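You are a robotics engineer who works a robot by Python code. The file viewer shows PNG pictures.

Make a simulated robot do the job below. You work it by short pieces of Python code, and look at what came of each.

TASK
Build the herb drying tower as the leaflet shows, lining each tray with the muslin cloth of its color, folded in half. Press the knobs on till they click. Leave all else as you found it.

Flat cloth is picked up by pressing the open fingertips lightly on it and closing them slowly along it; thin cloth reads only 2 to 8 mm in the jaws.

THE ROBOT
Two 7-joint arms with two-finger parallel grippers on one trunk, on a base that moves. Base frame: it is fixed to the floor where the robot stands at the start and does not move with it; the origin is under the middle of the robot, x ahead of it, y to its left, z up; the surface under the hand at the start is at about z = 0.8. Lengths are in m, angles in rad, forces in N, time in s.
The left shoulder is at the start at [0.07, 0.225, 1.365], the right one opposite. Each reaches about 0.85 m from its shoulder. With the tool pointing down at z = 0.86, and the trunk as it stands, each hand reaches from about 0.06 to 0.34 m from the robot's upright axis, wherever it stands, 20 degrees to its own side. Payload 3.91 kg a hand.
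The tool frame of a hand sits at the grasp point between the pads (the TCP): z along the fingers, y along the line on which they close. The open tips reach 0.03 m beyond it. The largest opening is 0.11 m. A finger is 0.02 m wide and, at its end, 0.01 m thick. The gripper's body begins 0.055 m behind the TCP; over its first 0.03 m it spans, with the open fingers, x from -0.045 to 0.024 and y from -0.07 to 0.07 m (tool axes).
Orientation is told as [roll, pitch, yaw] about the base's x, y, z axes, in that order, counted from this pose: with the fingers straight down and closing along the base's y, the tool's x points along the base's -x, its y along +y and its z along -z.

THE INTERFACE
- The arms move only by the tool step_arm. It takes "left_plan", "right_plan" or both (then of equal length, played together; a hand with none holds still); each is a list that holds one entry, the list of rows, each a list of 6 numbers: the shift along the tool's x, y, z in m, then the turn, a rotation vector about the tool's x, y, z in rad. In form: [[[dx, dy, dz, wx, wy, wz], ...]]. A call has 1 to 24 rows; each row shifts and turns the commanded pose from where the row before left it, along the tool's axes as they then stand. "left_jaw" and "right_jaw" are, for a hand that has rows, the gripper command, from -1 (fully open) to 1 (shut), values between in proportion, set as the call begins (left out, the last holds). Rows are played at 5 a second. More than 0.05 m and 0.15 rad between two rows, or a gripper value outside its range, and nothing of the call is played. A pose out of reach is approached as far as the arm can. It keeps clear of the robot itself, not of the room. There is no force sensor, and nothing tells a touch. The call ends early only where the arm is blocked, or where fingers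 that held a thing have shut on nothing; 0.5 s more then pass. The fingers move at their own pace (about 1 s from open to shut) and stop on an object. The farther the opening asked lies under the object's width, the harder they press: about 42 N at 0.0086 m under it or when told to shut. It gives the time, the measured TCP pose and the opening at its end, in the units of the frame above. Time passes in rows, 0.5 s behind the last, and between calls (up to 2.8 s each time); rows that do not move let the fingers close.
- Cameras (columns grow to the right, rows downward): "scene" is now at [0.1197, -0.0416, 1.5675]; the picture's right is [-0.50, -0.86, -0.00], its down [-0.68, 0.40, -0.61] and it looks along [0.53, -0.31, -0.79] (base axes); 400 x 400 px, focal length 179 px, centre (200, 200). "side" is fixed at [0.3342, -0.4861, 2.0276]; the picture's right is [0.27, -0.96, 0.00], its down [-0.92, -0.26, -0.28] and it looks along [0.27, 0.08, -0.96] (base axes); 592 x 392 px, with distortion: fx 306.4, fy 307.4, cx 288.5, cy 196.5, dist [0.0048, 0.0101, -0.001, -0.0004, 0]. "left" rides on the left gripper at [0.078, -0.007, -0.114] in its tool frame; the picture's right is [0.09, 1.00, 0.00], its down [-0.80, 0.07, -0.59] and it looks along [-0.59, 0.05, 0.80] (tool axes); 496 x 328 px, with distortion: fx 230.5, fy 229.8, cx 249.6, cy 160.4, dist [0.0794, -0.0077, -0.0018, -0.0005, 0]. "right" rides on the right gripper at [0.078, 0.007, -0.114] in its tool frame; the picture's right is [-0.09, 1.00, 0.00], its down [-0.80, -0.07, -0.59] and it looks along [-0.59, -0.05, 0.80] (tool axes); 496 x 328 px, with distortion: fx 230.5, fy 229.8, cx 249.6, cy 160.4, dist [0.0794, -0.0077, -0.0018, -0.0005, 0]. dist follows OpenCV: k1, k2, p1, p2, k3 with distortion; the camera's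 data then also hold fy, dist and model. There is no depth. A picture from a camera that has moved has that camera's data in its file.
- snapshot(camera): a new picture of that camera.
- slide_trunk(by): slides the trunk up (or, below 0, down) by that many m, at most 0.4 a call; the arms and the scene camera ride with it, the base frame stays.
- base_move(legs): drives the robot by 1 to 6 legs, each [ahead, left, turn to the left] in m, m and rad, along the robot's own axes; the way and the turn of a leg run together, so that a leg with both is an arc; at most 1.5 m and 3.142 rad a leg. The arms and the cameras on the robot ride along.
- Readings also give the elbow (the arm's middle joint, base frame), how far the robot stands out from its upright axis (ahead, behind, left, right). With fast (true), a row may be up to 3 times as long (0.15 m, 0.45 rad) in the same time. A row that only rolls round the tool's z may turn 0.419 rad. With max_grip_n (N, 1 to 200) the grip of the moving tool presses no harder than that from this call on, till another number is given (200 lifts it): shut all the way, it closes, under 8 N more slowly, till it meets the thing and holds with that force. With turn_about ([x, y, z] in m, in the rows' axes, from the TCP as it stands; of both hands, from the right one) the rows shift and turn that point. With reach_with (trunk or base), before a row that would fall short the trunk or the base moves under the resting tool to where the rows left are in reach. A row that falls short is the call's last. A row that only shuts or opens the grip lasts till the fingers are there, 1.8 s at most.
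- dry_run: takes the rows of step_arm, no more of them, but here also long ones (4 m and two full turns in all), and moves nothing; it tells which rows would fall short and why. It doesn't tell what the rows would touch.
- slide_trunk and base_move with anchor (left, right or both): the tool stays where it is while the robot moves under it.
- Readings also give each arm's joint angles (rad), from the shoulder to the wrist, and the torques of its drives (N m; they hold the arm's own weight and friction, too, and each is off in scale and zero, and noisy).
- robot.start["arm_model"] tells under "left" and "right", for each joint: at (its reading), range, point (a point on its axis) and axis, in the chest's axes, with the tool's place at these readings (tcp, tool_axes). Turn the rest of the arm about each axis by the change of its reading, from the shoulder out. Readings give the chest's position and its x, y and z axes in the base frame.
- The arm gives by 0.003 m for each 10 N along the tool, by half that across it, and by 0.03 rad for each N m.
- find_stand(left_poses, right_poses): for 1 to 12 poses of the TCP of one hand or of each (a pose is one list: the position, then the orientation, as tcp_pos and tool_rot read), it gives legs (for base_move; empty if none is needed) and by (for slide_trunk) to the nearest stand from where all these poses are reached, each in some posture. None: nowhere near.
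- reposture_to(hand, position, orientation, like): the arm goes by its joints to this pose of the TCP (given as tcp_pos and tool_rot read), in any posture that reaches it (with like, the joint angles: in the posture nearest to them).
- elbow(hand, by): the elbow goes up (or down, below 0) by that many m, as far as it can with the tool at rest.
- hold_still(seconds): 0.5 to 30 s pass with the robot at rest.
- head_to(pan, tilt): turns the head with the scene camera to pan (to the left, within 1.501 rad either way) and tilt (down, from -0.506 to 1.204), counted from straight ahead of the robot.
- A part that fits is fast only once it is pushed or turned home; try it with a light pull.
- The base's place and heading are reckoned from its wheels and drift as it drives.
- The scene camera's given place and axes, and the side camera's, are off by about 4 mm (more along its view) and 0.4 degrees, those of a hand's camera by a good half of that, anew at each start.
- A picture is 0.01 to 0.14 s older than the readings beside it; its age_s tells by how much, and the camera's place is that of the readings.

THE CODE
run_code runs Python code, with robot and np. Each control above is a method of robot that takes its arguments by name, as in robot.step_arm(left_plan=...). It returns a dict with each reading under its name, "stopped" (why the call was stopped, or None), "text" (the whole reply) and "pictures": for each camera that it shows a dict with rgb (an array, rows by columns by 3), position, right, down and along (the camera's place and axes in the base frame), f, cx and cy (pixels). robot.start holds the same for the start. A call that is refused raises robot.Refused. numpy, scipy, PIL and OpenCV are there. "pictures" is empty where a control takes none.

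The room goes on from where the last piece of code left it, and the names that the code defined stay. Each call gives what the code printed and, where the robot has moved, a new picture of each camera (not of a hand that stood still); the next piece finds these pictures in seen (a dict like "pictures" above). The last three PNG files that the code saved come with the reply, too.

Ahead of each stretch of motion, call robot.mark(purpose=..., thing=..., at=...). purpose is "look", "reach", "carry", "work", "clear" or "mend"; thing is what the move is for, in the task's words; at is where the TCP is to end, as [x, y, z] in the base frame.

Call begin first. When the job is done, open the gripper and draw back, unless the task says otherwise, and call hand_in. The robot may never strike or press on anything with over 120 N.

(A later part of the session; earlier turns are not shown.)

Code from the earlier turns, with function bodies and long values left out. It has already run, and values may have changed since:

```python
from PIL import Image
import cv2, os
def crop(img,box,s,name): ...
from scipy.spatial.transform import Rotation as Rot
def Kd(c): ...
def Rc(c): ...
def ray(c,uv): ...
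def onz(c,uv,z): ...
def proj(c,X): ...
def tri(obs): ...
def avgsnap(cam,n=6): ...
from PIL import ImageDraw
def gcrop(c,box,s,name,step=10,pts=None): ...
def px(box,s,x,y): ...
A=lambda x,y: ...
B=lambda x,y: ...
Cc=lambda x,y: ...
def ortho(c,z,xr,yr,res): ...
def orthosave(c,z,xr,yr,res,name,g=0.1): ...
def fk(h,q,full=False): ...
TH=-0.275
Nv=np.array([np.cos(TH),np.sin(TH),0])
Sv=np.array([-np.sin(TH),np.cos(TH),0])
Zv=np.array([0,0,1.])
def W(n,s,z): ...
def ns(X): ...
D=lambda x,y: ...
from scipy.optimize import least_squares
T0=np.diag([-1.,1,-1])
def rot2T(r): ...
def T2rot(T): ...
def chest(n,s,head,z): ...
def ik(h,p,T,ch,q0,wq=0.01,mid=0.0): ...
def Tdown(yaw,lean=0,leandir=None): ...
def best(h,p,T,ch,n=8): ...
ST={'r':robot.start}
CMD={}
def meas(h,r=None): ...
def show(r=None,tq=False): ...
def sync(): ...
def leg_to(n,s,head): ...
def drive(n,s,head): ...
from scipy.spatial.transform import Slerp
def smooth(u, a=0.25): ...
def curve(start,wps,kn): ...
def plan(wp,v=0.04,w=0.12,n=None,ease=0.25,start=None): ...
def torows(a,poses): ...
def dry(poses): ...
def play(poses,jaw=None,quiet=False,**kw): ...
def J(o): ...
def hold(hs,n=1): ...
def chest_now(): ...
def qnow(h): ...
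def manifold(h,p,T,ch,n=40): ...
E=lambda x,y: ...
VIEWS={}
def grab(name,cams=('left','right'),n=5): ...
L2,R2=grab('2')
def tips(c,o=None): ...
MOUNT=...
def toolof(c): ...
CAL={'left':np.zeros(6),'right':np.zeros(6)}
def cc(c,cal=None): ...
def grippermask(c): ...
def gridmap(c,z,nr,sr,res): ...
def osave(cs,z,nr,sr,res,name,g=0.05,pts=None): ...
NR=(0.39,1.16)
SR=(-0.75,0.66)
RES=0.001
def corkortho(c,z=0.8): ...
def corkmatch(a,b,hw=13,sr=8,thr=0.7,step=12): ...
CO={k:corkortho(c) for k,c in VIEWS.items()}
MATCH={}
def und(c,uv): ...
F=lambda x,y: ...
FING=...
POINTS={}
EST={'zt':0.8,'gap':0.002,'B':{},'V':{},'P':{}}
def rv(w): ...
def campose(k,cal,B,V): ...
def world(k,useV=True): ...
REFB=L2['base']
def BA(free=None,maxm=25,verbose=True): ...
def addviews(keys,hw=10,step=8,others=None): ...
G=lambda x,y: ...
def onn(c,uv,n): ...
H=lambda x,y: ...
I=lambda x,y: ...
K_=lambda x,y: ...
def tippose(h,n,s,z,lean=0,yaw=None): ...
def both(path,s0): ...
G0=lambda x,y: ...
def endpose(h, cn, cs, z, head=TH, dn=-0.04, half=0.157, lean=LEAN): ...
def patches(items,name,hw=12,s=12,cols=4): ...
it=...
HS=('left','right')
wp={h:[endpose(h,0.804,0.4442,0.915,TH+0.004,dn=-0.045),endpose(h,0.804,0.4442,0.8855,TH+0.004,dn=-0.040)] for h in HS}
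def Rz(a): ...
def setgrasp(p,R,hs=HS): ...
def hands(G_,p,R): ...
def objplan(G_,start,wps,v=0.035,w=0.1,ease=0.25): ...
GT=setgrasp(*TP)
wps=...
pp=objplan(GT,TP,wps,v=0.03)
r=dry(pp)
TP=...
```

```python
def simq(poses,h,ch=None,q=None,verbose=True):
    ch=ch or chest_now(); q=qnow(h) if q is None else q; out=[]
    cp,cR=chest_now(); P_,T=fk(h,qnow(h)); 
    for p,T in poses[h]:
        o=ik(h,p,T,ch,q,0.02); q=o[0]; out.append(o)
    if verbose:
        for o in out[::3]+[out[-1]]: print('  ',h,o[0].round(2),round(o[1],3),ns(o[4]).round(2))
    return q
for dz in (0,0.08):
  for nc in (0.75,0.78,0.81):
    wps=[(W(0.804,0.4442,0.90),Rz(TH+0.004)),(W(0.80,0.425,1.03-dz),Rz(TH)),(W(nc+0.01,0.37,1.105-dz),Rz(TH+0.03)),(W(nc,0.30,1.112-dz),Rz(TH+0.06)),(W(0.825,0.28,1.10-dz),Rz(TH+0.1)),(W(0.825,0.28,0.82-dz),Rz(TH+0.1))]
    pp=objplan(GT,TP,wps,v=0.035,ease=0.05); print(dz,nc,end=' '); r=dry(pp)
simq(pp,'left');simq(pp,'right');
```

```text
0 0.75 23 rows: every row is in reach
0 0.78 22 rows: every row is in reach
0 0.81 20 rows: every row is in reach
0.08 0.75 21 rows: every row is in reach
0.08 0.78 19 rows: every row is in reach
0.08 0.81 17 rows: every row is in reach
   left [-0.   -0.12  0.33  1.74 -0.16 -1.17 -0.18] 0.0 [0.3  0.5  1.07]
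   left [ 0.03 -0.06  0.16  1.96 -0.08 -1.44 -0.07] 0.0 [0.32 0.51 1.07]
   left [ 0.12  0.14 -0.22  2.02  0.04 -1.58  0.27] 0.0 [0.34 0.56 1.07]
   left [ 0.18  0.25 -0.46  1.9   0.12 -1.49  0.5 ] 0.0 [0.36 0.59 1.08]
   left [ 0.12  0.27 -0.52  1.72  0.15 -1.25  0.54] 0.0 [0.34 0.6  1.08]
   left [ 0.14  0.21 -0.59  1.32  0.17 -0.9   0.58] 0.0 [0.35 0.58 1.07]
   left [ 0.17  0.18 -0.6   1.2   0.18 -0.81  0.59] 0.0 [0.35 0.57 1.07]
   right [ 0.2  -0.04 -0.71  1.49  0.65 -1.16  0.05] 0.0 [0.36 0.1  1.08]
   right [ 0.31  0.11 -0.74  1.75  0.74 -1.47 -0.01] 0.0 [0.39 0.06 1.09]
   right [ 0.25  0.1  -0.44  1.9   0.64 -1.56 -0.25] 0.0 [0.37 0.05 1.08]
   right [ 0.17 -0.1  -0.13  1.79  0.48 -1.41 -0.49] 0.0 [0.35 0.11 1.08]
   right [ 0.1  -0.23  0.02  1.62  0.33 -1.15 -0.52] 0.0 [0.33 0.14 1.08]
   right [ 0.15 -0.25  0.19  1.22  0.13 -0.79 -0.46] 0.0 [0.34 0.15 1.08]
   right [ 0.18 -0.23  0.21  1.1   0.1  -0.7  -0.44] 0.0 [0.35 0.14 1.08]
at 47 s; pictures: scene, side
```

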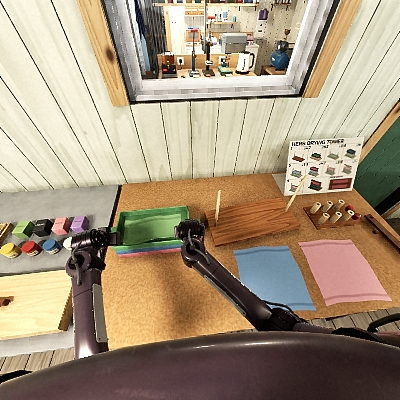

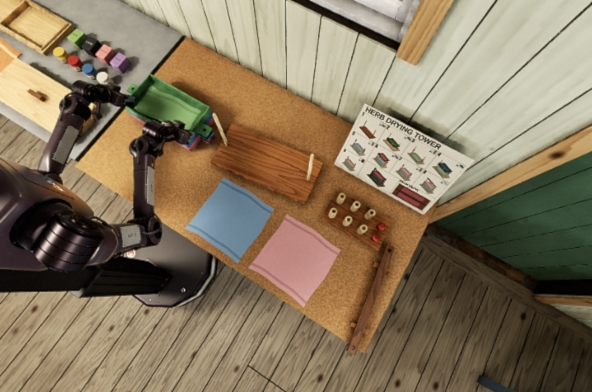

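```python
def ride(r,obj=None):
    p0,R0_=chest_now(); ST['r']=r; p1,R1_=chest_now(); D_=R1_@R0_.T
    for h in CMD: CMD[h]=(p1+D_@(CMD[h][0]-p0),D_@CMD[h][1])
    show()
    if obj is not None: return (p1+D_@(obj[0]-p0),D_@obj[1])
def drive(n,s,head,obj=None): return ride(robot.base_move(legs=[leg_to(n,s,head)]),obj)
robot.mark(purpose='carry',thing='green tray',at=hands(GT,W(0.838,-0.028,0.82),Rz(TH+0.13))['left'][0].tolist())
TP=ride(robot.slide_trunk(by=0.075),TP); print(ns(TP[0]))
wps=[(W(0.795,0.425,1.03),Rz(TH)),(W(0.77,0.37,1.105),Rz(TH+0.03)),(W(0.755,0.285,1.112),Rz(TH+0.06))]
pp=objplan(GT,TP,wps,v=0.03); r=dry(pp)
if 'every row' in r['text']:
    play(pp); TP=wps[-1]; show(tq=True)
    L10,R10=grab('10')
    gcrop(L10,(150,60,400,200),5,'a.png');gcrop(R10,(100,60,350,200),5,'b.png')
```

```text
t 48.1 stopped None base [0.2902, 0.2299, -0.289] chest z 1.4395
left [0.7465 0.6011 0.9853] open 0.0063 err(nsz mm) [-1.5 -0.2 -0.3] rot [-0.002  0.    -0.002] q [-0.02 -0.12  0.34  1.7  -0.19 -1.12 -0.17] elb [0.3  0.49 1.14]
right [0.7492 0.288  0.9854] open 0.0065 err(nsz mm) [-0.2  0.6 -0.2] rot [-0.001  0.006  0.   ] q [ 0.18 -0.06 -0.69  1.44  0.64 -1.1   0.04] elb [0.35 0.1  1.15]
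[0.8044 0.4445 0.9425]
13 rows: every row is in reach
t 51.1 stopped None base [0.2902, 0.2299, -0.289] chest z 1.4395
left [0.6879 0.4369 1.1566] open 0.0063 err(nsz mm) [-2.1 -1.5  1.5] rot [0.    0.002 0.002] q [ 0.03  0.28 -0.39  2.22 -0.   -1.65  0.54] elb [0.32 0.6  1.15]
right [0.7084 0.1244 1.1553] open 0.0065 err(nsz mm) [-0.4 -0.5  0.2] rot [ 0.004 -0.001  0.003] q [ 0.1   0.23 -0.43  2.13  0.83 -1.63 -0.41] elb [0.33 0.01 1.15]
t 51.1 stopped None base [0.2902, 0.2299, -0.289] chest z 1.4395
left [0.6879 0.4369 1.1566] open 0.0063 err(nsz mm) [-2.1 -1.5  1.5] rot [0.    0.002 0.002] q [ 0.03  0.28 -0.39  2.22 -0.   -1.65  0.54] elb [0.32 0.6  1.15]
   tq [8.08, 0.35, 4.67, 7.58, 0.45, 0.28, 0.01]
right [0.7084 0.1244 1.1553] open 0.0065 err(nsz mm) [-0.4 -0.5  0.2] rot [ 0.004 -0.001  0.003] q [ 0.1   0.23 -0.43  2.13  0.83 -1.63 -0.41] elb [0.33 0.01 1.15]
   tq [8.92, 1.97, 4.4, 6.82, 0.24, 0.88, 0.05]
at 51 s; pictures: scene, right, left, side, a.png, b.png
```

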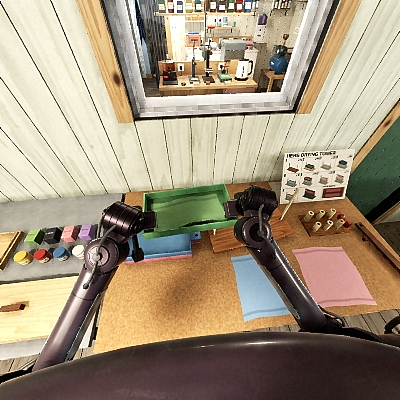

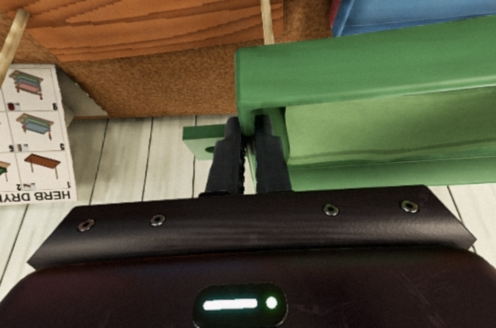

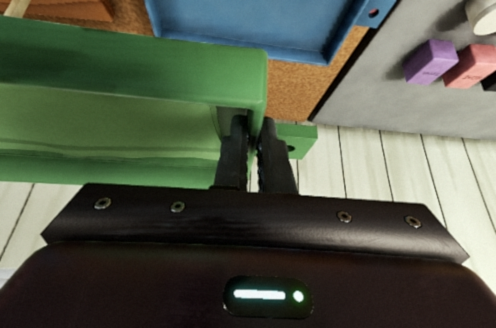

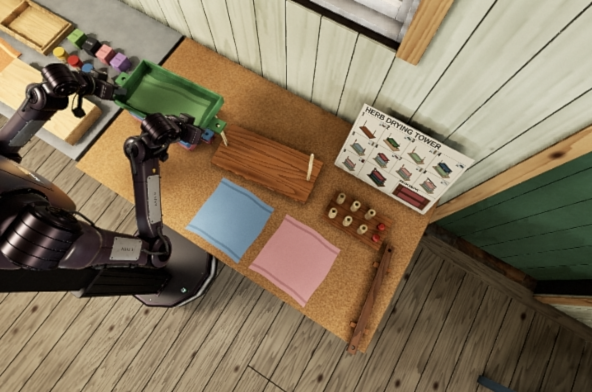

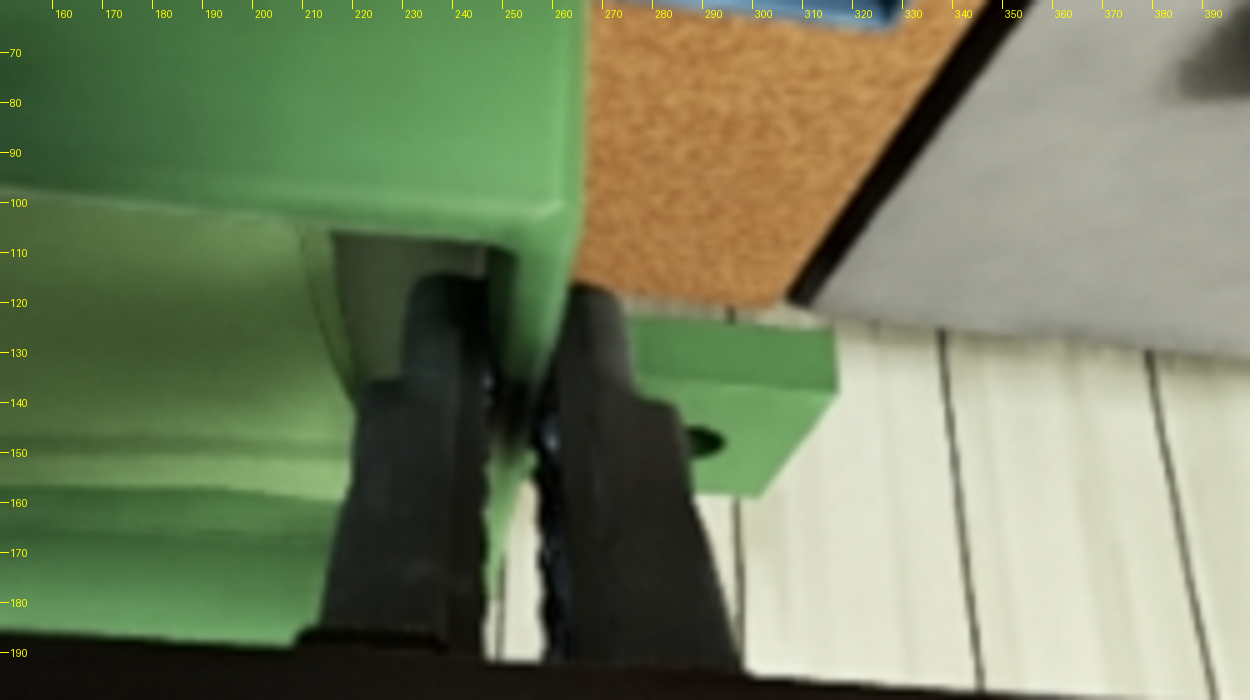

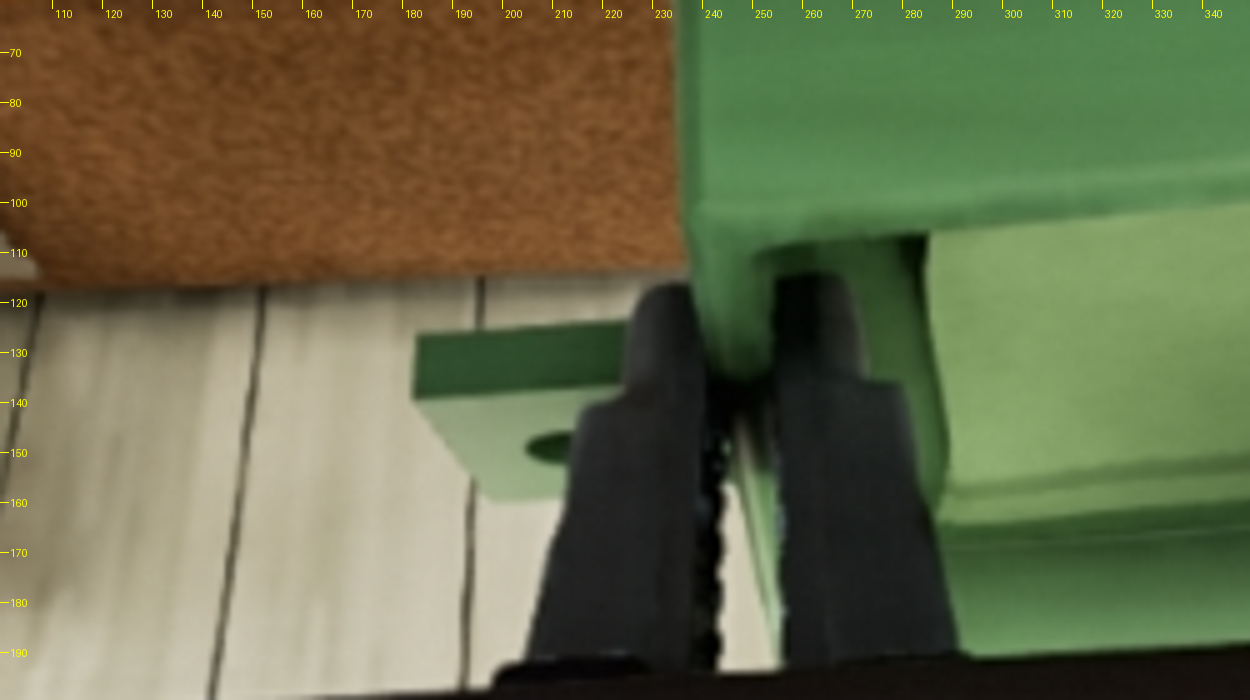

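```python
TP=drive(0.225,0.0,TH+0.0,TP); print(ns(TP[0]),T2rot(TP[1]@T0)[2]-TH)
L11,R11,C11=grab('11',('left','right','scene'))
gcrop(L11,(0,0,496,200),2.5,'a.png',step=20);gcrop(R11,(0,0,496,220),2.5,'b.png',step=20)
```

```text
t 61.1 stopped None base [0.2121, -0.061, -0.269] chest z 1.4395
left [0.6959 0.1404 1.1569] open 0.0063 err(nsz mm) [-1.6 -1.7  1.6] rot [-0.     0.002  0.001] q [ 0.03  0.28 -0.39  2.22 -0.   -1.65  0.54] elb [0.32 0.3  1.15]
right [ 0.7217 -0.1717  1.1546] open 0.0065 err(nsz mm) [-0.1 -0.7  0. ] rot [0.004 0.001 0.002] q [ 0.11  0.23 -0.43  2.13  0.83 -1.63 -0.41] elb [ 0.34 -0.29  1.15]
[ 0.7652 -0.01    1.1119] 0.07766099763579262
at 61 s; pictures: scene, right, left, side, a.png, b.png
```

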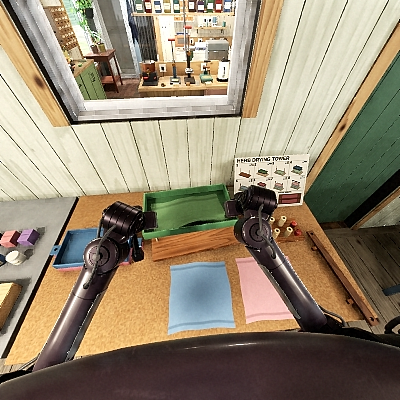

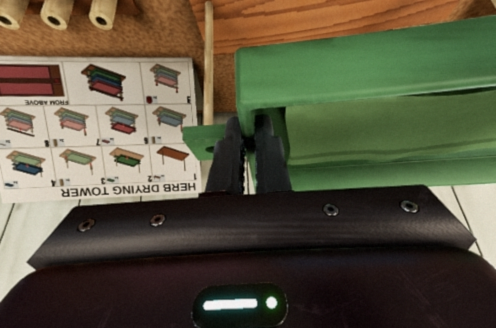

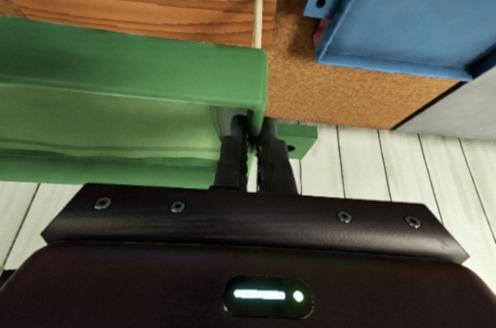

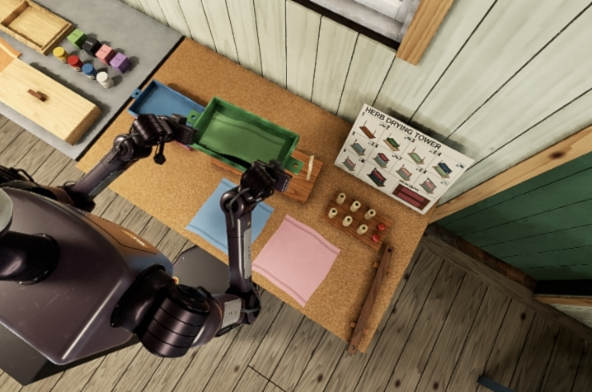

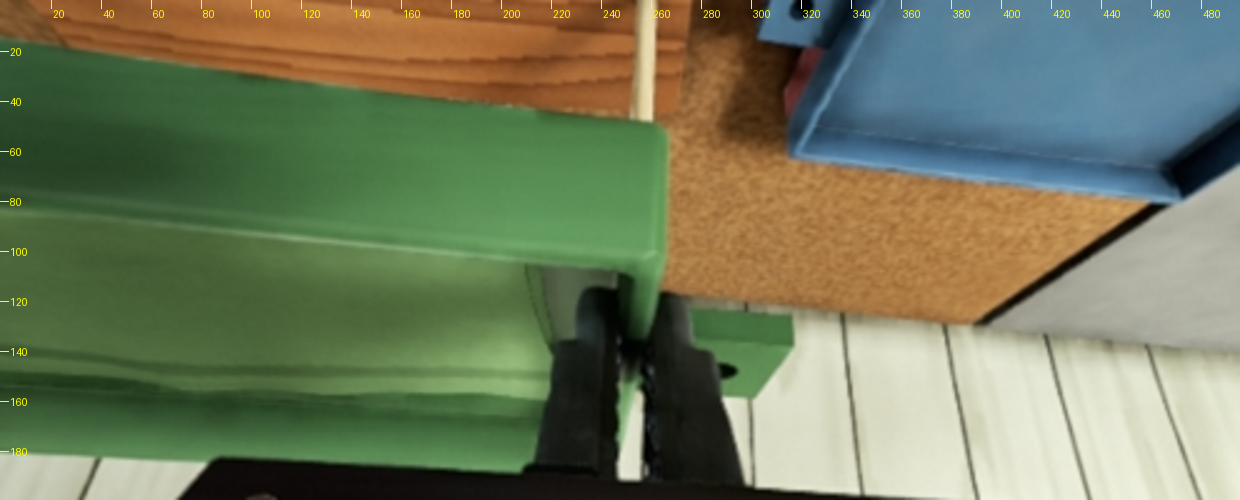

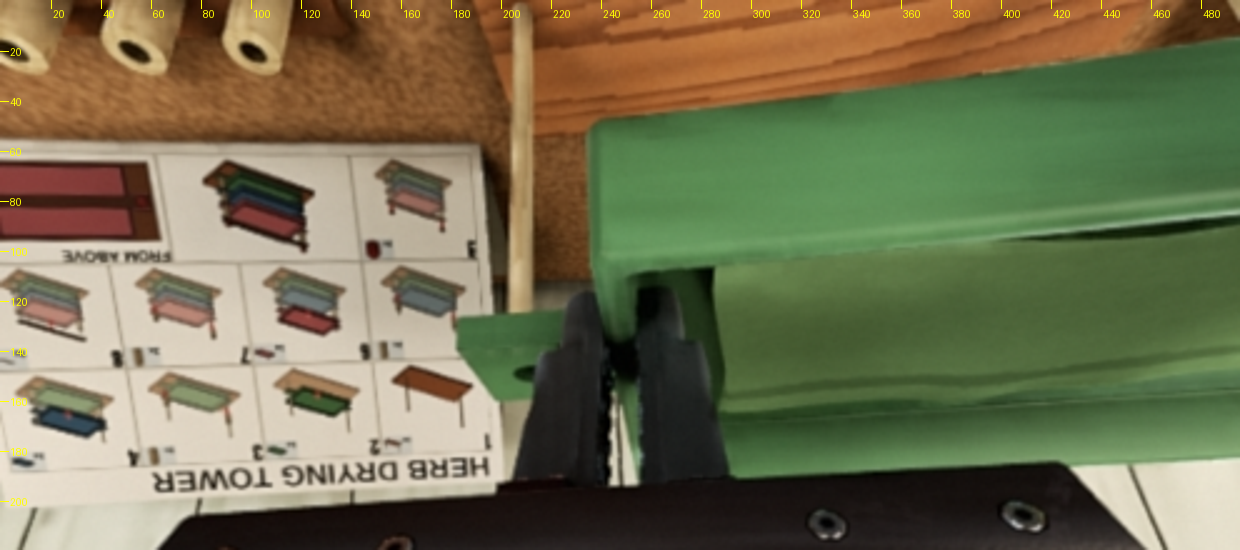

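```python
Image.fromarray(R11['rgb']).crop((0,52,205,205)).rotate(180).resize((205*6,153*6),Image.LANCZOS).save('c.png')
from scipy.ndimage import map_coordinates, gaussian_filter1d
POST={'L':W(0.813,0.160,0),'R':W(0.863,-0.217,0)}
def poststrip(c,P_,z0,z1,hw=0.02,res=0.0002,zres=0.001):
    d=P_-c['position'];d[2]=0;d/=np.linalg.norm(d);e=np.cross(Zv,d)
    zs=np.arange(z1,z0,-zres);ts=np.arange(hw,-hw,-res)
    X=P_*[1,1,0]+zs[:,None,None]*Zv+ts[None,:,None]*e
    uv=proj(c,X.reshape(-1,3)).reshape(len(zs),len(ts),2).astype(np.float32)
    return cv2.remap(c['rgb'],uv[...,0],uv[...,1],cv2.INTER_CUBIC),zs,ts,e
def strips(items,name):
    ims=[]
    for k,pn in items:
        im,zs,ts,e=poststrip(world(k),POST[pn],0.80,1.10,zres=0.0005); im=Image.fromarray(im);d=ImageDraw.Draw(im)
        for z in np.arange(0.82,1.1,0.02): d.text((0,(1.1-z)/0.0005-5),'%.2f'%z,fill=(255,255,0))
        d.text((80,0),k+pn,fill=(255,255,0))
        for z in np.arange(0.81,1.1,0.01):
            for t in(-0.006,0,0.006): d.point([((0.02-t)/0.0002,(1.1-z)/0.0005)],fill=(0,0,255))
        ims.append(np.array(im))
    Image.fromarray(np.hstack(ims)).save(name)
addviews(['L9','R9','L10','R10','L11','R11']); BA()
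strips([('R8','L'),('R9','L'),('R10','L'),('L10','L'),('L11','L'),('R11','L')],'a.png')
strips([('R10','R'),('R11','R'),('L11','R')],'b.png')
```

```text
{('R2', 'R9'): 19, ('L1', 'R9'): 32, ('R1', 'R9'): 6, ('R8', 'R9'): 323, ('L6', 'L10'): 81, ('L7', 'L10'): 5, ('L8', 'L10'): 4, ('R8', 'L10'): 4, ('R9', 'L10'): 9, ('R8', 'R10'): 660, ('R9', 'R10'): 213, ('L10', 'R10'): 45, ('L6', 'L11'): 172, ('R6', 'L11'): 261, ('L7', 'L11'): 153, ('R7', 'L11'): 162, ('R8', 'L11'): 28, ('R9', 'L11'): 41, ('L10', 'L11'): 312, ('R10', 'L11'): 322, ('R8', 'R11'): 109, ('R9', 'R11'): 16, ('L10', 'R11'): 4, ('R10', 'R11'): 308, ('L11', 'R11'): 161}
rms [3.34, 0, 0.72, 1.42] zt 0.8018 +- 0.0006 gap 0.0012
CAL [-0.0019 -0.0007  0.0016 -0.0028 -0.0004  0.004 ] [ 0.0003 -0.0004  0.0048  0.0007  0.0032  0.0001]
B {(0, 0, 0): array([ 0.0033,  0.0038, -0.0037]), (0.2121, -0.061, -0.269): array([0.003 , 0.0026, 0.0035])}
at 61 s; pictures: c.png, a.png, b.png
```

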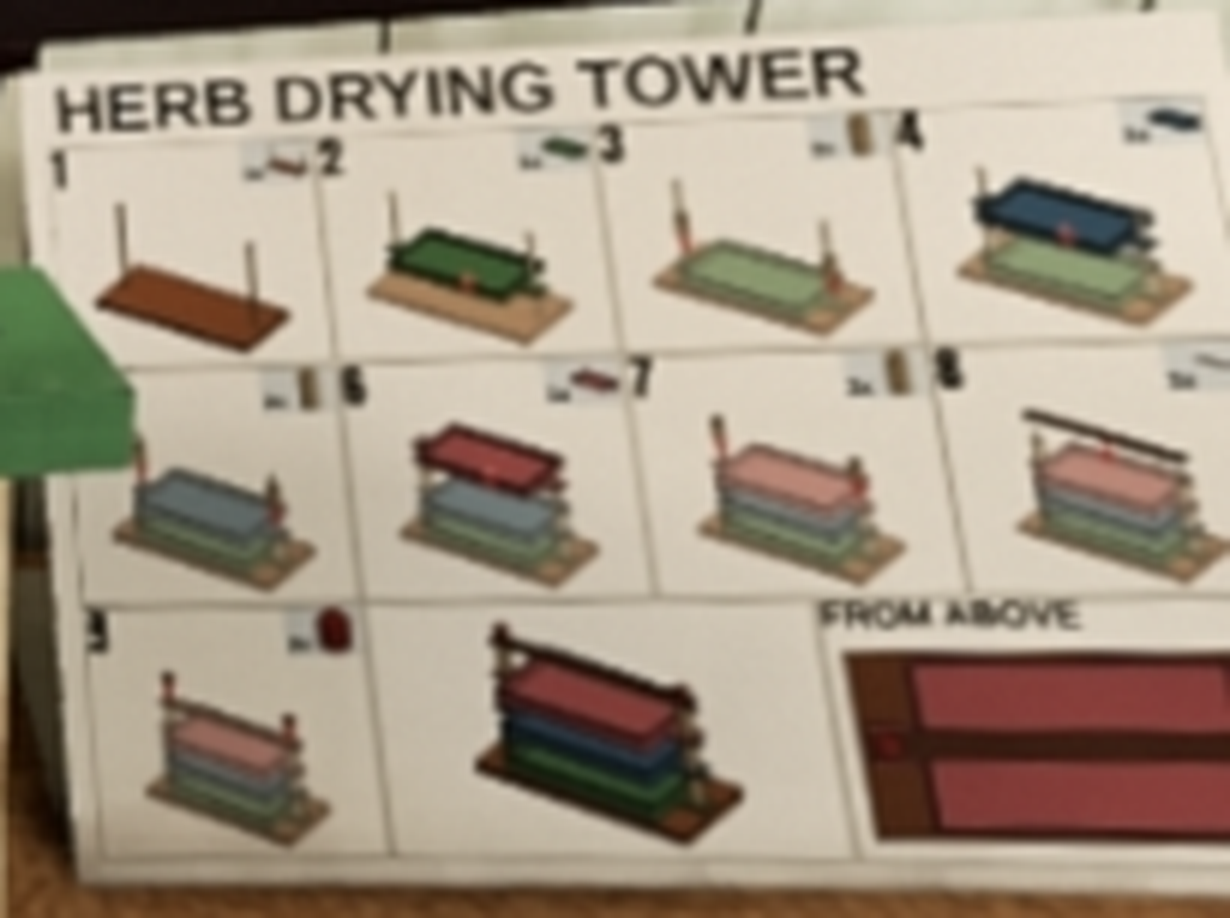

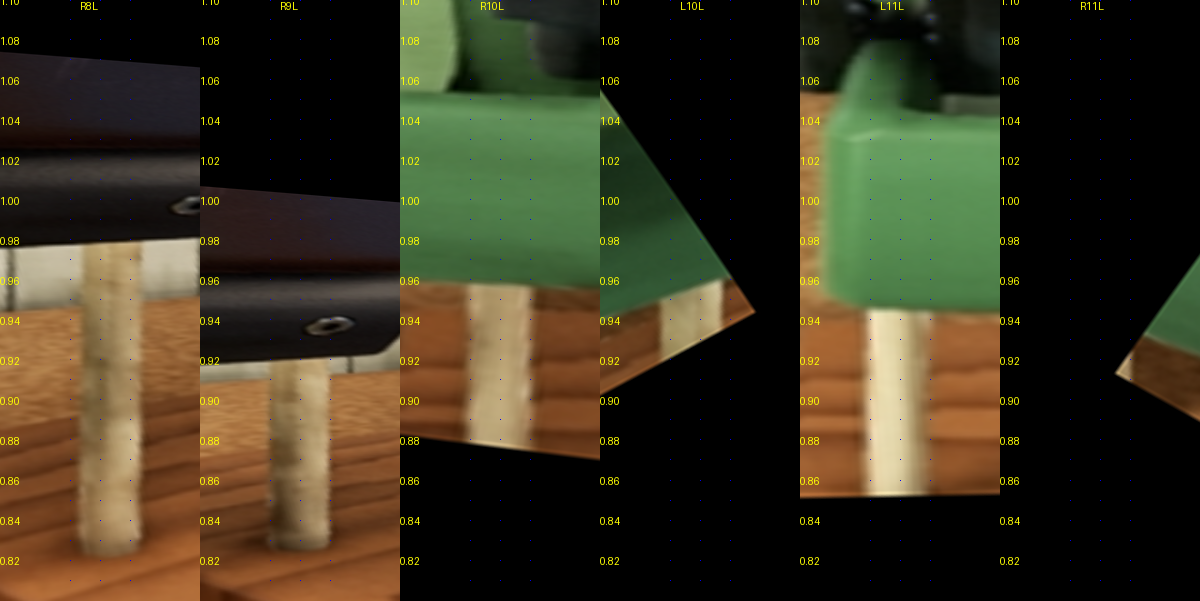

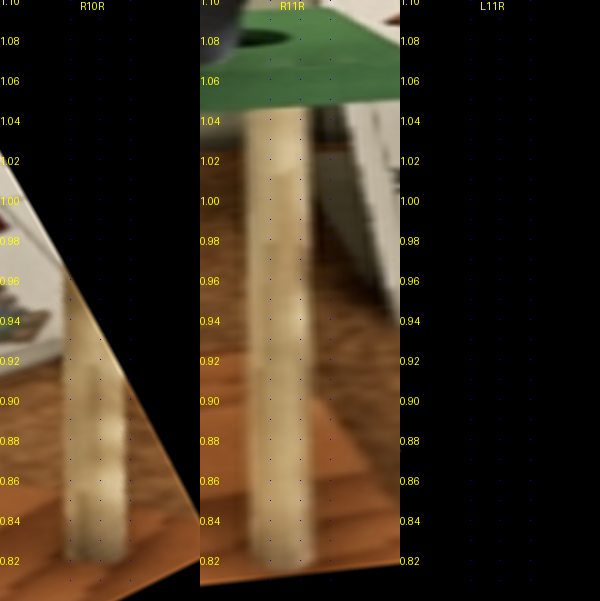

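```python
def boxpts(cn,cs,hn,hs,z0,z1,head=0):
    R=Rz(TH+head);return np.array([W(cn,cs,z)+R@[a*hn,b*hs,0] for a in(-1,1) for b in(-1,1) for z in(z0,z1)])
OCC=[(0.838,-0.028,0.105,0.24,0.8,0.825,0.132),(0.82,-0.475,0.08,0.16,0.8,0.885,0),(0.58,-0.68,0.24,0.07,0.8,0.86,0.1),(0.815,0.16,0.012,0.012,0.8,1.08,0),(0.863,-0.219,0.012,0.012,0.8,1.08,0),(1.08,-0.5,0.12,0.25,0.8,1.1,0)]
def occluded(c,X):
    o=c['position'];out=np.zeros(len(X),bool)
    for cn,cs,hn,hs,z0,z1,hd in OCC:
        R=Rz(TH+hd);ctr=W(cn,cs,(z0+z1)/2);h=np.array([hn,hs,(z1-z0)/2+1e-3]);a=(o-ctr)@R;d=(X-o)@R
        t1=(-h-a)/(d+1e-12);t2=(h-a)/(d+1e-12);tn=np.minimum(t1,t2).max(1);tf=np.maximum(t1,t2).min(1)
        out|=(tn<tf)&(tf>0)&(tn<1.01)
    return out
def corkortho(c,z=0.8):
    d=cc(c);u,v=gridmap(d,z,NR,SR,RES);hsv=cv2.cvtColor(cv2.GaussianBlur(c['rgb'],(0,0),1.2),cv2.COLOR_RGB2HSV)
    m=((hsv[...,0]>=11)&(hsv[...,0]<=22)&(hsv[...,1]>80)&(hsv[...,2]>50)).astype(np.uint8)*255&grippermask(c)
    m=cv2.erode(m,np.ones((3,3),np.uint8))
    g=np.log(cv2.cvtColor(c['rgb'],cv2.COLOR_RGB2GRAY).astype(np.float32)+10)
    G_=cv2.remap(g,u,v,cv2.INTER_CUBIC);M=cv2.remap(m,u,v,cv2.INTER_NEAREST)>0
    ii,jj=np.nonzero(M);X=(NR[1]-ii*RES)[:,None]*Nv+(SR[1]-jj*RES)[:,None]*Sv+z*Zv
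    bad=occluded(d,X)|((d['position'][2]-z)/np.linalg.norm(X-d['position'],axis=1)<0.45)|(ns(X)[:,0]>1.13)|(ns(X)[:,1]>0.64)
    M[ii[bad],jj[bad]]=False
    Mf=M.astype(np.float32);lp=lambda s:cv2.GaussianBlur(G_*Mf,(0,0),s)/np.maximum(cv2.GaussianBlur(Mf,(0,0),s),1e-3)
    return (lp(1.2)-lp(5))*Mf,M,d
def addviews(keys,hw=10,step=8,others=None,top=5):
    for k in keys:
        CO[k]=corkortho(VIEWS[k]);cand=[]
        for a in (others or list(CO)):
            if a==k or (CO[a][1]&CO[k][1]).sum()<1500: continue
            m=corkmatch(CO[a],CO[k],hw=hw,step=step,sr=12,thr=0.78)
            if len(m)>=4:
                m=m[np.linalg.norm(m[:,6:8]-np.median(m[:,6:8],0),axis=1)<3.5]
                if len(m)>=4: cand.append((len(m),a,m))
        for _,a,m in sorted(cand,key=lambda x:-x[0])[:top]: MATCH[a,k]=m
    print({k:len(m) for k,m in MATCH.items() if k[1] in keys})
CO={};MATCH={};EST['V']={};EST['B']={}
addviews([k for k in VIEWS if VIEWS[k]['cam'] in HS and k not in('L4','R4','L5')])
BA()
def postedges(k,pn,z0,z1,band=0.012,wd=0.0124):
    c=world(k);im,zs,ts,e=poststrip(c,POST[pn],z0,z1);out=[];nb=int(band/0.001)
    for i in range(0,len(zs)-nb+1,nb):
        pr=im[i:i+nb].astype(float).mean(0);g=np.linalg.norm(gaussian_filter1d(pr,2.5,axis=0,order=1),axis=1)
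        best=max(((np.sqrt(g[a])+np.sqrt(g[a+w_]),a,a+w_) for w_ in range(int((wd-0.0012)/0.0002),int((wd+0.0012)/0.0002)) for a in range(25,len(ts)-25-w_)))
        t=(ts[best[1]]+ts[best[2]])/2;z=zs[i:i+nb].mean();out.append((z,t,ts[best[1]]-ts[best[2]],*proj(c,POST[pn]*[1,1,0]+z*Zv+t*e)))
    return np.array(out)
LINES={}
for k,pn,z0,z1 in(('R8','L',0.84,0.94),('R9','L',0.84,0.905),('R10','L',0.89,0.952),('L10','L',0.935,0.95),('L11','L',0.86,0.94),('R10','R',0.83,0.91),('R11','R',0.83,1.0)):
    o=postedges(k,pn,z0,z1);print(k,pn,(o[:,1]*1000).round(1),(o[:,2]*1000).round(1));LINES[k,pn]=o[:,3:5]
```

```text
{('L0', 'R0'): 62, ('L2', 'L1'): 32, ('R2', 'L1'): 18, ('R0', 'L1'): 6, ('L1', 'R1'): 65, ('R0', 'R1'): 46, ('L0', 'R1'): 42, ('R2', 'R1'): 20, ('L2', 'L3'): 59, ('L1', 'L3'): 30, ('R1', 'R3'): 39, ('R2', 'R3'): 27, ('L1', 'R3'): 21, ('L0', 'R3'): 13, ('R0', 'R3'): 7, ('L1', 'L7'): 182, ('L6', 'L7'): 31, ('R6', 'R7'): 49, ('L2', 'R7'): 15, ('L3', 'R7'): 9, ('L7', 'R7'): 6, ('L1', 'R9'): 11, ('R2', 'R9'): 8, ('R1', 'R9'): 4, ('L6', 'L10'): 73, ('L10', 'L11'): 209, ('R6', 'L11'): 183, ('L6', 'L11'): 90, ('R7', 'L11'): 50, ('L7', 'L11'): 34, ('R10', 'R11'): 28}
rms [0.36, 0, 0.53, 0.34] zt 0.8005 +- 0.0006 gap 0.0013
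CAL [-0.0017 -0.0008  0.0014 -0.0036  0.0002  0.0026] [ 0.0001 -0.0008  0.0044 -0.0006  0.0015 -0.0005]
B {(0, 0, 0): array([ 0.0024,  0.0011, -0.0024]), (0.2121, -0.061, -0.269): array([-0.0011,  0.003 , -0.002 ])}
R8 L [-0.7 -0.8 -0.6 -0.6 -0.7 -0.6 -0.6 -0.3] [11.8 11.6 12.  12.  12.2 12.  12.  11.8]
R9 L [-0.5 -0.5 -0.5 -0.6 -1. ] [11.8 11.8 11.8 11.6 11.2]
R10 L [-2.  -2.1 -2.2 -2.  -2.2] [12.8 12.2 12.4 12.4 12.4]
L10 L [0.8] [12.]
L11 L [-1.1 -0.7 -0.4  0.2  0.2 -0.5] [13.  12.2 11.6 11.2 11.2 11.8]
R10 R [-3.8 -3.8 -3.7 -3.7 -3.8 -3.7] [12.  12.4 12.2 12.2 12.  12.2]
R11 R [-3.  -3.  -2.9 -2.6 -2.6 -2.8 -3.  -2.6 -2.  -2.2 -2.3 -2.5 -2.6 -2.5] [12.8 12.8 12.6 12.4 12.4 12.4 13.2 12.8 11.6 12.  12.2 12.2 12.  12.2]
at 61 s; pictures: none, as the robot has not moved
```

```python
def circfit(c,X,r0,tol=0.002,sign=1,ang=None,fixr=False,ret=False):
    # circle on the horizontal plane through X; sign=+1: darker inside, 0: any edge
    X=np.array(X,float);img=c['rgb'].astype(np.float32)
    for it in range(3):
        a=np.linspace(*(ang or (0,2*np.pi)),48,endpoint=False);rs=np.arange(r0-tol,r0+tol,0.0001)
        dirs=np.cos(a)[:,None]*Nv+np.sin(a)[:,None]*Sv
        uv=proj(c,(X+rs[None,:,None]*dirs[:,None,:]).reshape(-1,3)).reshape(len(a),len(rs),2).astype(np.float32)
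        pr=cv2.remap(img,uv[...,0],uv[...,1],cv2.INTER_CUBIC);g=gaussian_filter1d(pr,3,axis=1,order=1,mode='nearest')
        g=g.sum(2)*sign if sign else np.linalg.norm(g,axis=2)
        i=g.argmax(1);w=g.max(1);ok=(i>0)&(i<len(rs)-1)&(w>0.25*np.percentile(w,75));P_=X+rs[i][:,None]*dirs
        f=lambda x:(np.linalg.norm(P_[ok,:2]-x[:2],axis=1)-(r0 if fixr else x[2]))/0.0002
        s=least_squares(f,np.r_[X[:2],r0],loss='cauchy',x_scale=0.001);X=np.r_[s.x[:2],X[2]]
    return X,s.x[2],float(np.median(np.abs(s.fun))*0.2),int(ok.sum())
ZE={'g':0.8805,'b':0.8465,'r':0.8125}
for h,k8,k9,g0,ang in(('L','L8','L9',(0.8034,0.6347),(0.3,2.8)),('R','R8','R9',(0.805,0.2537),(-2.8,-0.3))):
    for k,t,an in((k8,'g',None),(k9,'g',ang),(k9,'b',None),(k9,'r',(1.2,5.1)),(k8,'b',(2.0,4.3))):
        X,rr,e,n_=circfit(world(k),W(*g0,ZE[t]),0.0072,ang=an,fixr=an is not None,tol=0.003);print(k,t,ns(X),round(rr,4),round(e,2),n_)
print({k:EST['V'][k] for k in('L8','L9','R8','R9')})
```

```text
L8 g [0.8034 0.6347 0.8805] 0.007 0.14 48
L9 g [0.8032 0.6349 0.8805] 0.0072 0.11 46
L9 b [0.803  0.6348 0.8465] 0.0068 0.18 36
L9 r [0.8034 0.6347 0.8125] 0.0072 0.08 44
L8 b [0.806  0.6356 0.8465] 0.0072 0.64 48
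R8 g [0.8049 0.2533 0.8805] 0.007 0.15 48
R9 g [0.8053 0.2537 0.8805] 0.0072 0.14 48
R9 b [0.8046 0.2534 0.8465] 0.0071 0.17 48
R9 r [0.8047 0.2534 0.8125] 0.0072 0.1 48
R8 b [0.805  0.2531 0.8465] 0.0072 0.2 48
{'L8': array([ 0., -0., -0., -0., -0., -0.]), 'L9': array([ 0.,  0., -0.,  0., -0., -0.]), 'R8': array([-0.,  0.,  0.,  0., -0., -0.]), 'R9': array([-0.0002,  0.0002,  0.0002, -0.0001, -0.    ,  0.0003])}
at 61 s; pictures: none, as the robot has not moved
```

```python
LOBS={k:[v] for k,v in LINES.items()}
def BA(free=None,maxm=20,verbose=True):
    keys=[k for k in VIEWS if VIEWS[k]['cam'] in('left','right')]
    used={k for m in MATCH for k in m}|{k for k,_ in LINES}|{k for n in POINTS for k in POINTS[n]}
    keys=[k for k in keys if k in used]
    allfree=free is None; free=keys if allfree else [k for k in free if k in used]
    bs=sorted({VIEWS[k]['base'] for k in free}-{REFB}); pn=[n for n in POINTS if any(k in free for k in POINTS[n])]
    for n in pn:
        if n not in EST['P']: EST['P'][n]=tri([(world(k),uv) for k,uv in POINTS[n].items()])[0]
    x0=np.r_[CAL['left'],CAL['right'],EST['zt'],EST['gap'],POST['L'][:2],POST['R'][:2],*[EST['B'].get(b,np.zeros(3)) for b in bs],*[EST['V'].get(k,np.zeros(6)) for k in free],*[EST['P'][n] for n in pn]]
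    MM=[]
    for (a,b),m in MATCH.items():
        m=m[np.linspace(0,len(m)-1,min(len(m),maxm)).astype(int)];MM.append((a,b,und(VIEWS[a],m[:,:2]),und(VIEWS[b],m[:,2:4])))
    PO=[(n,k,und(VIEWS[k],uv)[0]) for n in pn for k,uv in POINTS[n].items()]
    LO=[(k,p_,und(VIEWS[k],uv)) for (k,p_),uv in LINES.items()]
    FO=[(h,o,und(L2,uv)) for h in FING for o,uv in FING[h]]
    def unpack(x):
        cal={'left':x[:6],'right':x[6:12]};i=18;B=dict(EST['B']);V=dict(EST['V']);P_={}
        for b in bs:B[b]=x[i:i+3];i+=3
        for k in free:V[k]=x[i:i+6];i+=6
        for n in pn:P_[n]=x[i:i+3];i+=3
        return cal,x[12],x[13],B,V,P_,{'L':x[14:16],'R':x[16:18]}
    cache={}
    def f(x,parts=False):
        cal,zt,gap,B,V,P_,PS=unpack(x);ps={};r1=[];r2=[];r3=[];r4=[];pr=[]
        for k in keys:
            key=(k,cal[VIEWS[k]['cam']].tobytes(),np.asarray(B.get(VIEWS[k]['base'],0)).tobytes(),np.asarray(V.get(k,0)).tobytes())
            if key not in cache: cache[key]=campose(k,cal,B,V)
            ps[k]=cache[key]
        def bp(k,d):
            p,R=ps[k];r=d@R.T;return (p+r*((zt-p[2])/r[:,2])[:,None])[:,:2]
        for a,b,da,db in MM: r1.append((bp(a,da)-bp(b,db)).ravel()/0.0005)
        for n,k,d in PO:
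            p,R=ps[k];Xc=(P_[n]-p)@R;r2.append((Xc[:2]/Xc[2]-d[:2])*230/0.4)
            if n in ZFIX: r2.append([(P_[n][2]-ZFIX[n])/0.0005])
        for k,p_,d in LO:
            p,R=ps[k];r=(d@R.T)[:,:2];r/=np.linalg.norm(r,axis=1,keepdims=True);q=PS[p_]-p[:2];r4.append((r[:,0]*q[1]-r[:,1]*q[0])/0.0004)
        for h,o,d in FO:
            m,Rm=MOUNT[h];p=m+Rm@cal[h][:3];R=Rm@rv(cal[h][3:])
            Xc=(np.array([[x_,y*(o/2+gap),0.03] for y in(-1,1) for x_ in(0.01,-0.01)])-p)@R
            r3.append((Xc[:,:2]/Xc[:,2:]-d[:,:2]).ravel()*230/1.0)
        for h in cal: pr.append(cal[h]/[.002,.002,.002,.004,.004,.004])
        for k in free: pr.append(V[k]/[.0005,.0005,.0005,.0012,.0012,.0012])
        for b in bs: pr.append(B[b]/[.02,.02,.03])
        o=[np.concatenate(r) if r else np.zeros(0) for r in(r1,r2,r3,r4,pr)]
        return o if parts else np.concatenate(o)
    r=least_squares(f,x0,x_scale=0.001,loss='soft_l1',f_scale=2.0,max_nfev=10)
    cal,zt,gap,B,V,P_,PS=unpack(r.x);CAL.update(cal);EST.update(zt=zt,gap=gap,B=B,V=V);EST['P'].update(P_)
    for p_ in PS: POST[p_]=np.r_[PS[p_],0]
    if verbose:
        cov=np.linalg.pinv(r.jac.T@r.jac);sd=np.sqrt(np.diag(cov))
        print('rms',[round(float(np.sqrt(np.mean(a**2))),2) if len(a) else 0 for a in f(r.x,True)],'zt %.4f gap %.4f'%(zt,gap));print('CAL',CAL['left'],CAL['right'])
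        print('B',{b:B[b] for b in bs if b==tuple(ST['r']['robot x, y, heading']) or len(bs)<4})
        print('posts',ns(POST['L']),ns(POST['R']),'dist %.4f'%np.linalg.norm(POST['L']-POST['R']),sd[14:18])
        for i,n in enumerate(pn): print(n,ns(P_[n]),'sd',sd[len(sd)-3*len(pn)+3*i:][:3])
ZFIX={}
import time;t=time.time();BA();print(time.time()-t)
def tocam(k,X): w=world(k);return Rc(w).T@(X-w['position'])
def fromcam(k,x,useV=True): w=world(k,useV);return w['position']+Rc(w)@x
HOLEC={'left':tocam('L9',circfit(world('L9'),W(0.8033,0.6348,ZE['g']),0.007,ang=(0.3,2.8),fixr=True)[0]),'right':tocam('R9',circfit(world('R9'),W(0.8049,0.2535,ZE['g']),0.007,ang=(-2.8,-0.3),fixr=True)[0])}
hl,hr=fromcam('L11',HOLEC['left']),fromcam('R11',HOLEC['right']);print(ns(hl),ns(hr),np.linalg.norm(hl-hr))
print(ns(circfit(world('L11'),hl,0.007,ang=(0.3,2.8),fixr=True)[0]),ns(circfit(world('R11'),hr,0.007,ang=(-2.8,-0.3),fixr=True)[0]))
print(EST['V']['L11'],EST['V']['R11'])
```

```text
rms [0.38, 0, 0.57, 0.67, 0.49] zt 0.8003 gap 0.0013
CAL [-0.0018 -0.0008  0.0014 -0.0035  0.0002  0.0027] [ 0.0002 -0.0007  0.0046 -0.0001  0.0017 -0.0009]
B {(0, 0, 0): array([ 0.0024,  0.0008, -0.0023]), (0.2121, -0.061, -0.269): array([-0.0008,  0.0017, -0.0007])}
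posts [0.814  0.1589 0.    ] [ 0.8608 -0.2188  0.    ] dist 0.3807 [0.0006 0.0005 0.001  0.001 ]
0.7369840145111084
[0.749  0.1798 1.1256] [ 0.779  -0.1998  1.1236] 0.38085263586299195
[0.7494 0.1797 1.1256] [ 0.7787 -0.1997  1.1236]
[-0.0001 -0.0003  0.0001  0.0007  0.0004 -0.0007] [ 0.0001  0.0003 -0.     -0.0002  0.0002  0.0006]
at 61 s; pictures: none, as the robot has not moved
```

```python
def align(hl,hr,tl,tr):
    # rigid motion taking the pair (hl,hr) onto (tl,tr), with no roll about their line
    a=(hl-hr)/np.linalg.norm(hl-hr);b=(tl-tr)/np.linalg.norm(tl-tr);ax=np.cross(a,b);D_=rv(ax/np.linalg.norm(ax)*np.arcsin(np.linalg.norm(ax))) if np.linalg.norm(ax)>1e-9 else np.eye(3)
    return D_,(tl+tr)/2-D_@((hl+hr)/2)
def moved(obj,M): return (M[0]@obj[0]+M[1],M[0]@obj[1])
M=align(hl,hr,POST['L']+1.110*Zv,POST['R']+1.110*Zv)
tgt=moved(TP,M); print(ns(tgt[0]))
mid=(0.25*TP[0]+0.75*tgt[0],Slerp([0,1],Rot.from_matrix([TP[1],tgt[1]]))(0.75).as_matrix()); mid[0][2]=1.109
pp=objplan(GT,TP,[mid,tgt],v=0.018,w=0.03); r=dry(pp)
def look2(name,z0=0.95,z1=1.04):
    grab(name);addviews(['L'+name,'R'+name])
    for k,pn in(('L'+name,'L'),('R'+name,'R')):
        o=postedges(k,pn,z0,z1);print(k,pn,(o[:,1]*1000).round(1),(o[:,2]*1000).round(1));LINES[k,pn]=o[:,3:5]
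if 'every row' in r['text']:
    play(pp);TP=tgt
    look2('12')
    L12,R12=VIEWS['L12'],VIEWS['R12']
    gcrop(L12,(240,60,340,170),9,'a.png');gcrop(R12,(160,60,260,170),9,'b.png')
```

```text
[ 0.8385 -0.03    1.0973]
6 rows: every row is in reach
t 62.8 stopped None base [0.2121, -0.0608, -0.269] chest z 1.4395
left [0.762  0.121  1.1413] open 0.0063 err(nsz mm) [-2.1  1.7  1.5] rot [0.001 0.    0.001] q [ 0.24  0.22 -0.46  1.95  0.01 -1.6   0.6 ] elb [0.38 0.28 1.16]
right [ 0.8014 -0.1897  1.1416] open 0.0065 err(nsz mm) [-0.9  2.7  0.8] rot [0.001 0.002 0.001] q [ 0.25 -0.04 -0.18  1.84  0.7  -1.52 -0.64] elb [ 0.39 -0.21  1.15]
{('L11', 'L12'): 758, ('L10', 'L12'): 212, ('R6', 'L12'): 182, ('R10', 'L12'): 141, ('L6', 'L12'): 106, ('L12', 'R12'): 140, ('R10', 'R12'): 107, ('R8', 'R12'): 10}
L12 L [-1.1 -1.3 -1.3 -1.4 -1.4 -1.3 -1.3] [11.8 12.2 11.8 12.  12.  12.2 12.2]
R12 R [-1.5 -1.5 -1.5 -1.5 -1.5 -1.6 -1.6] [12.2 12.2 12.2 12.2 12.2 12.4 12. ]
at 63 s; pictures: scene, right, left, side, a.png, b.png
```

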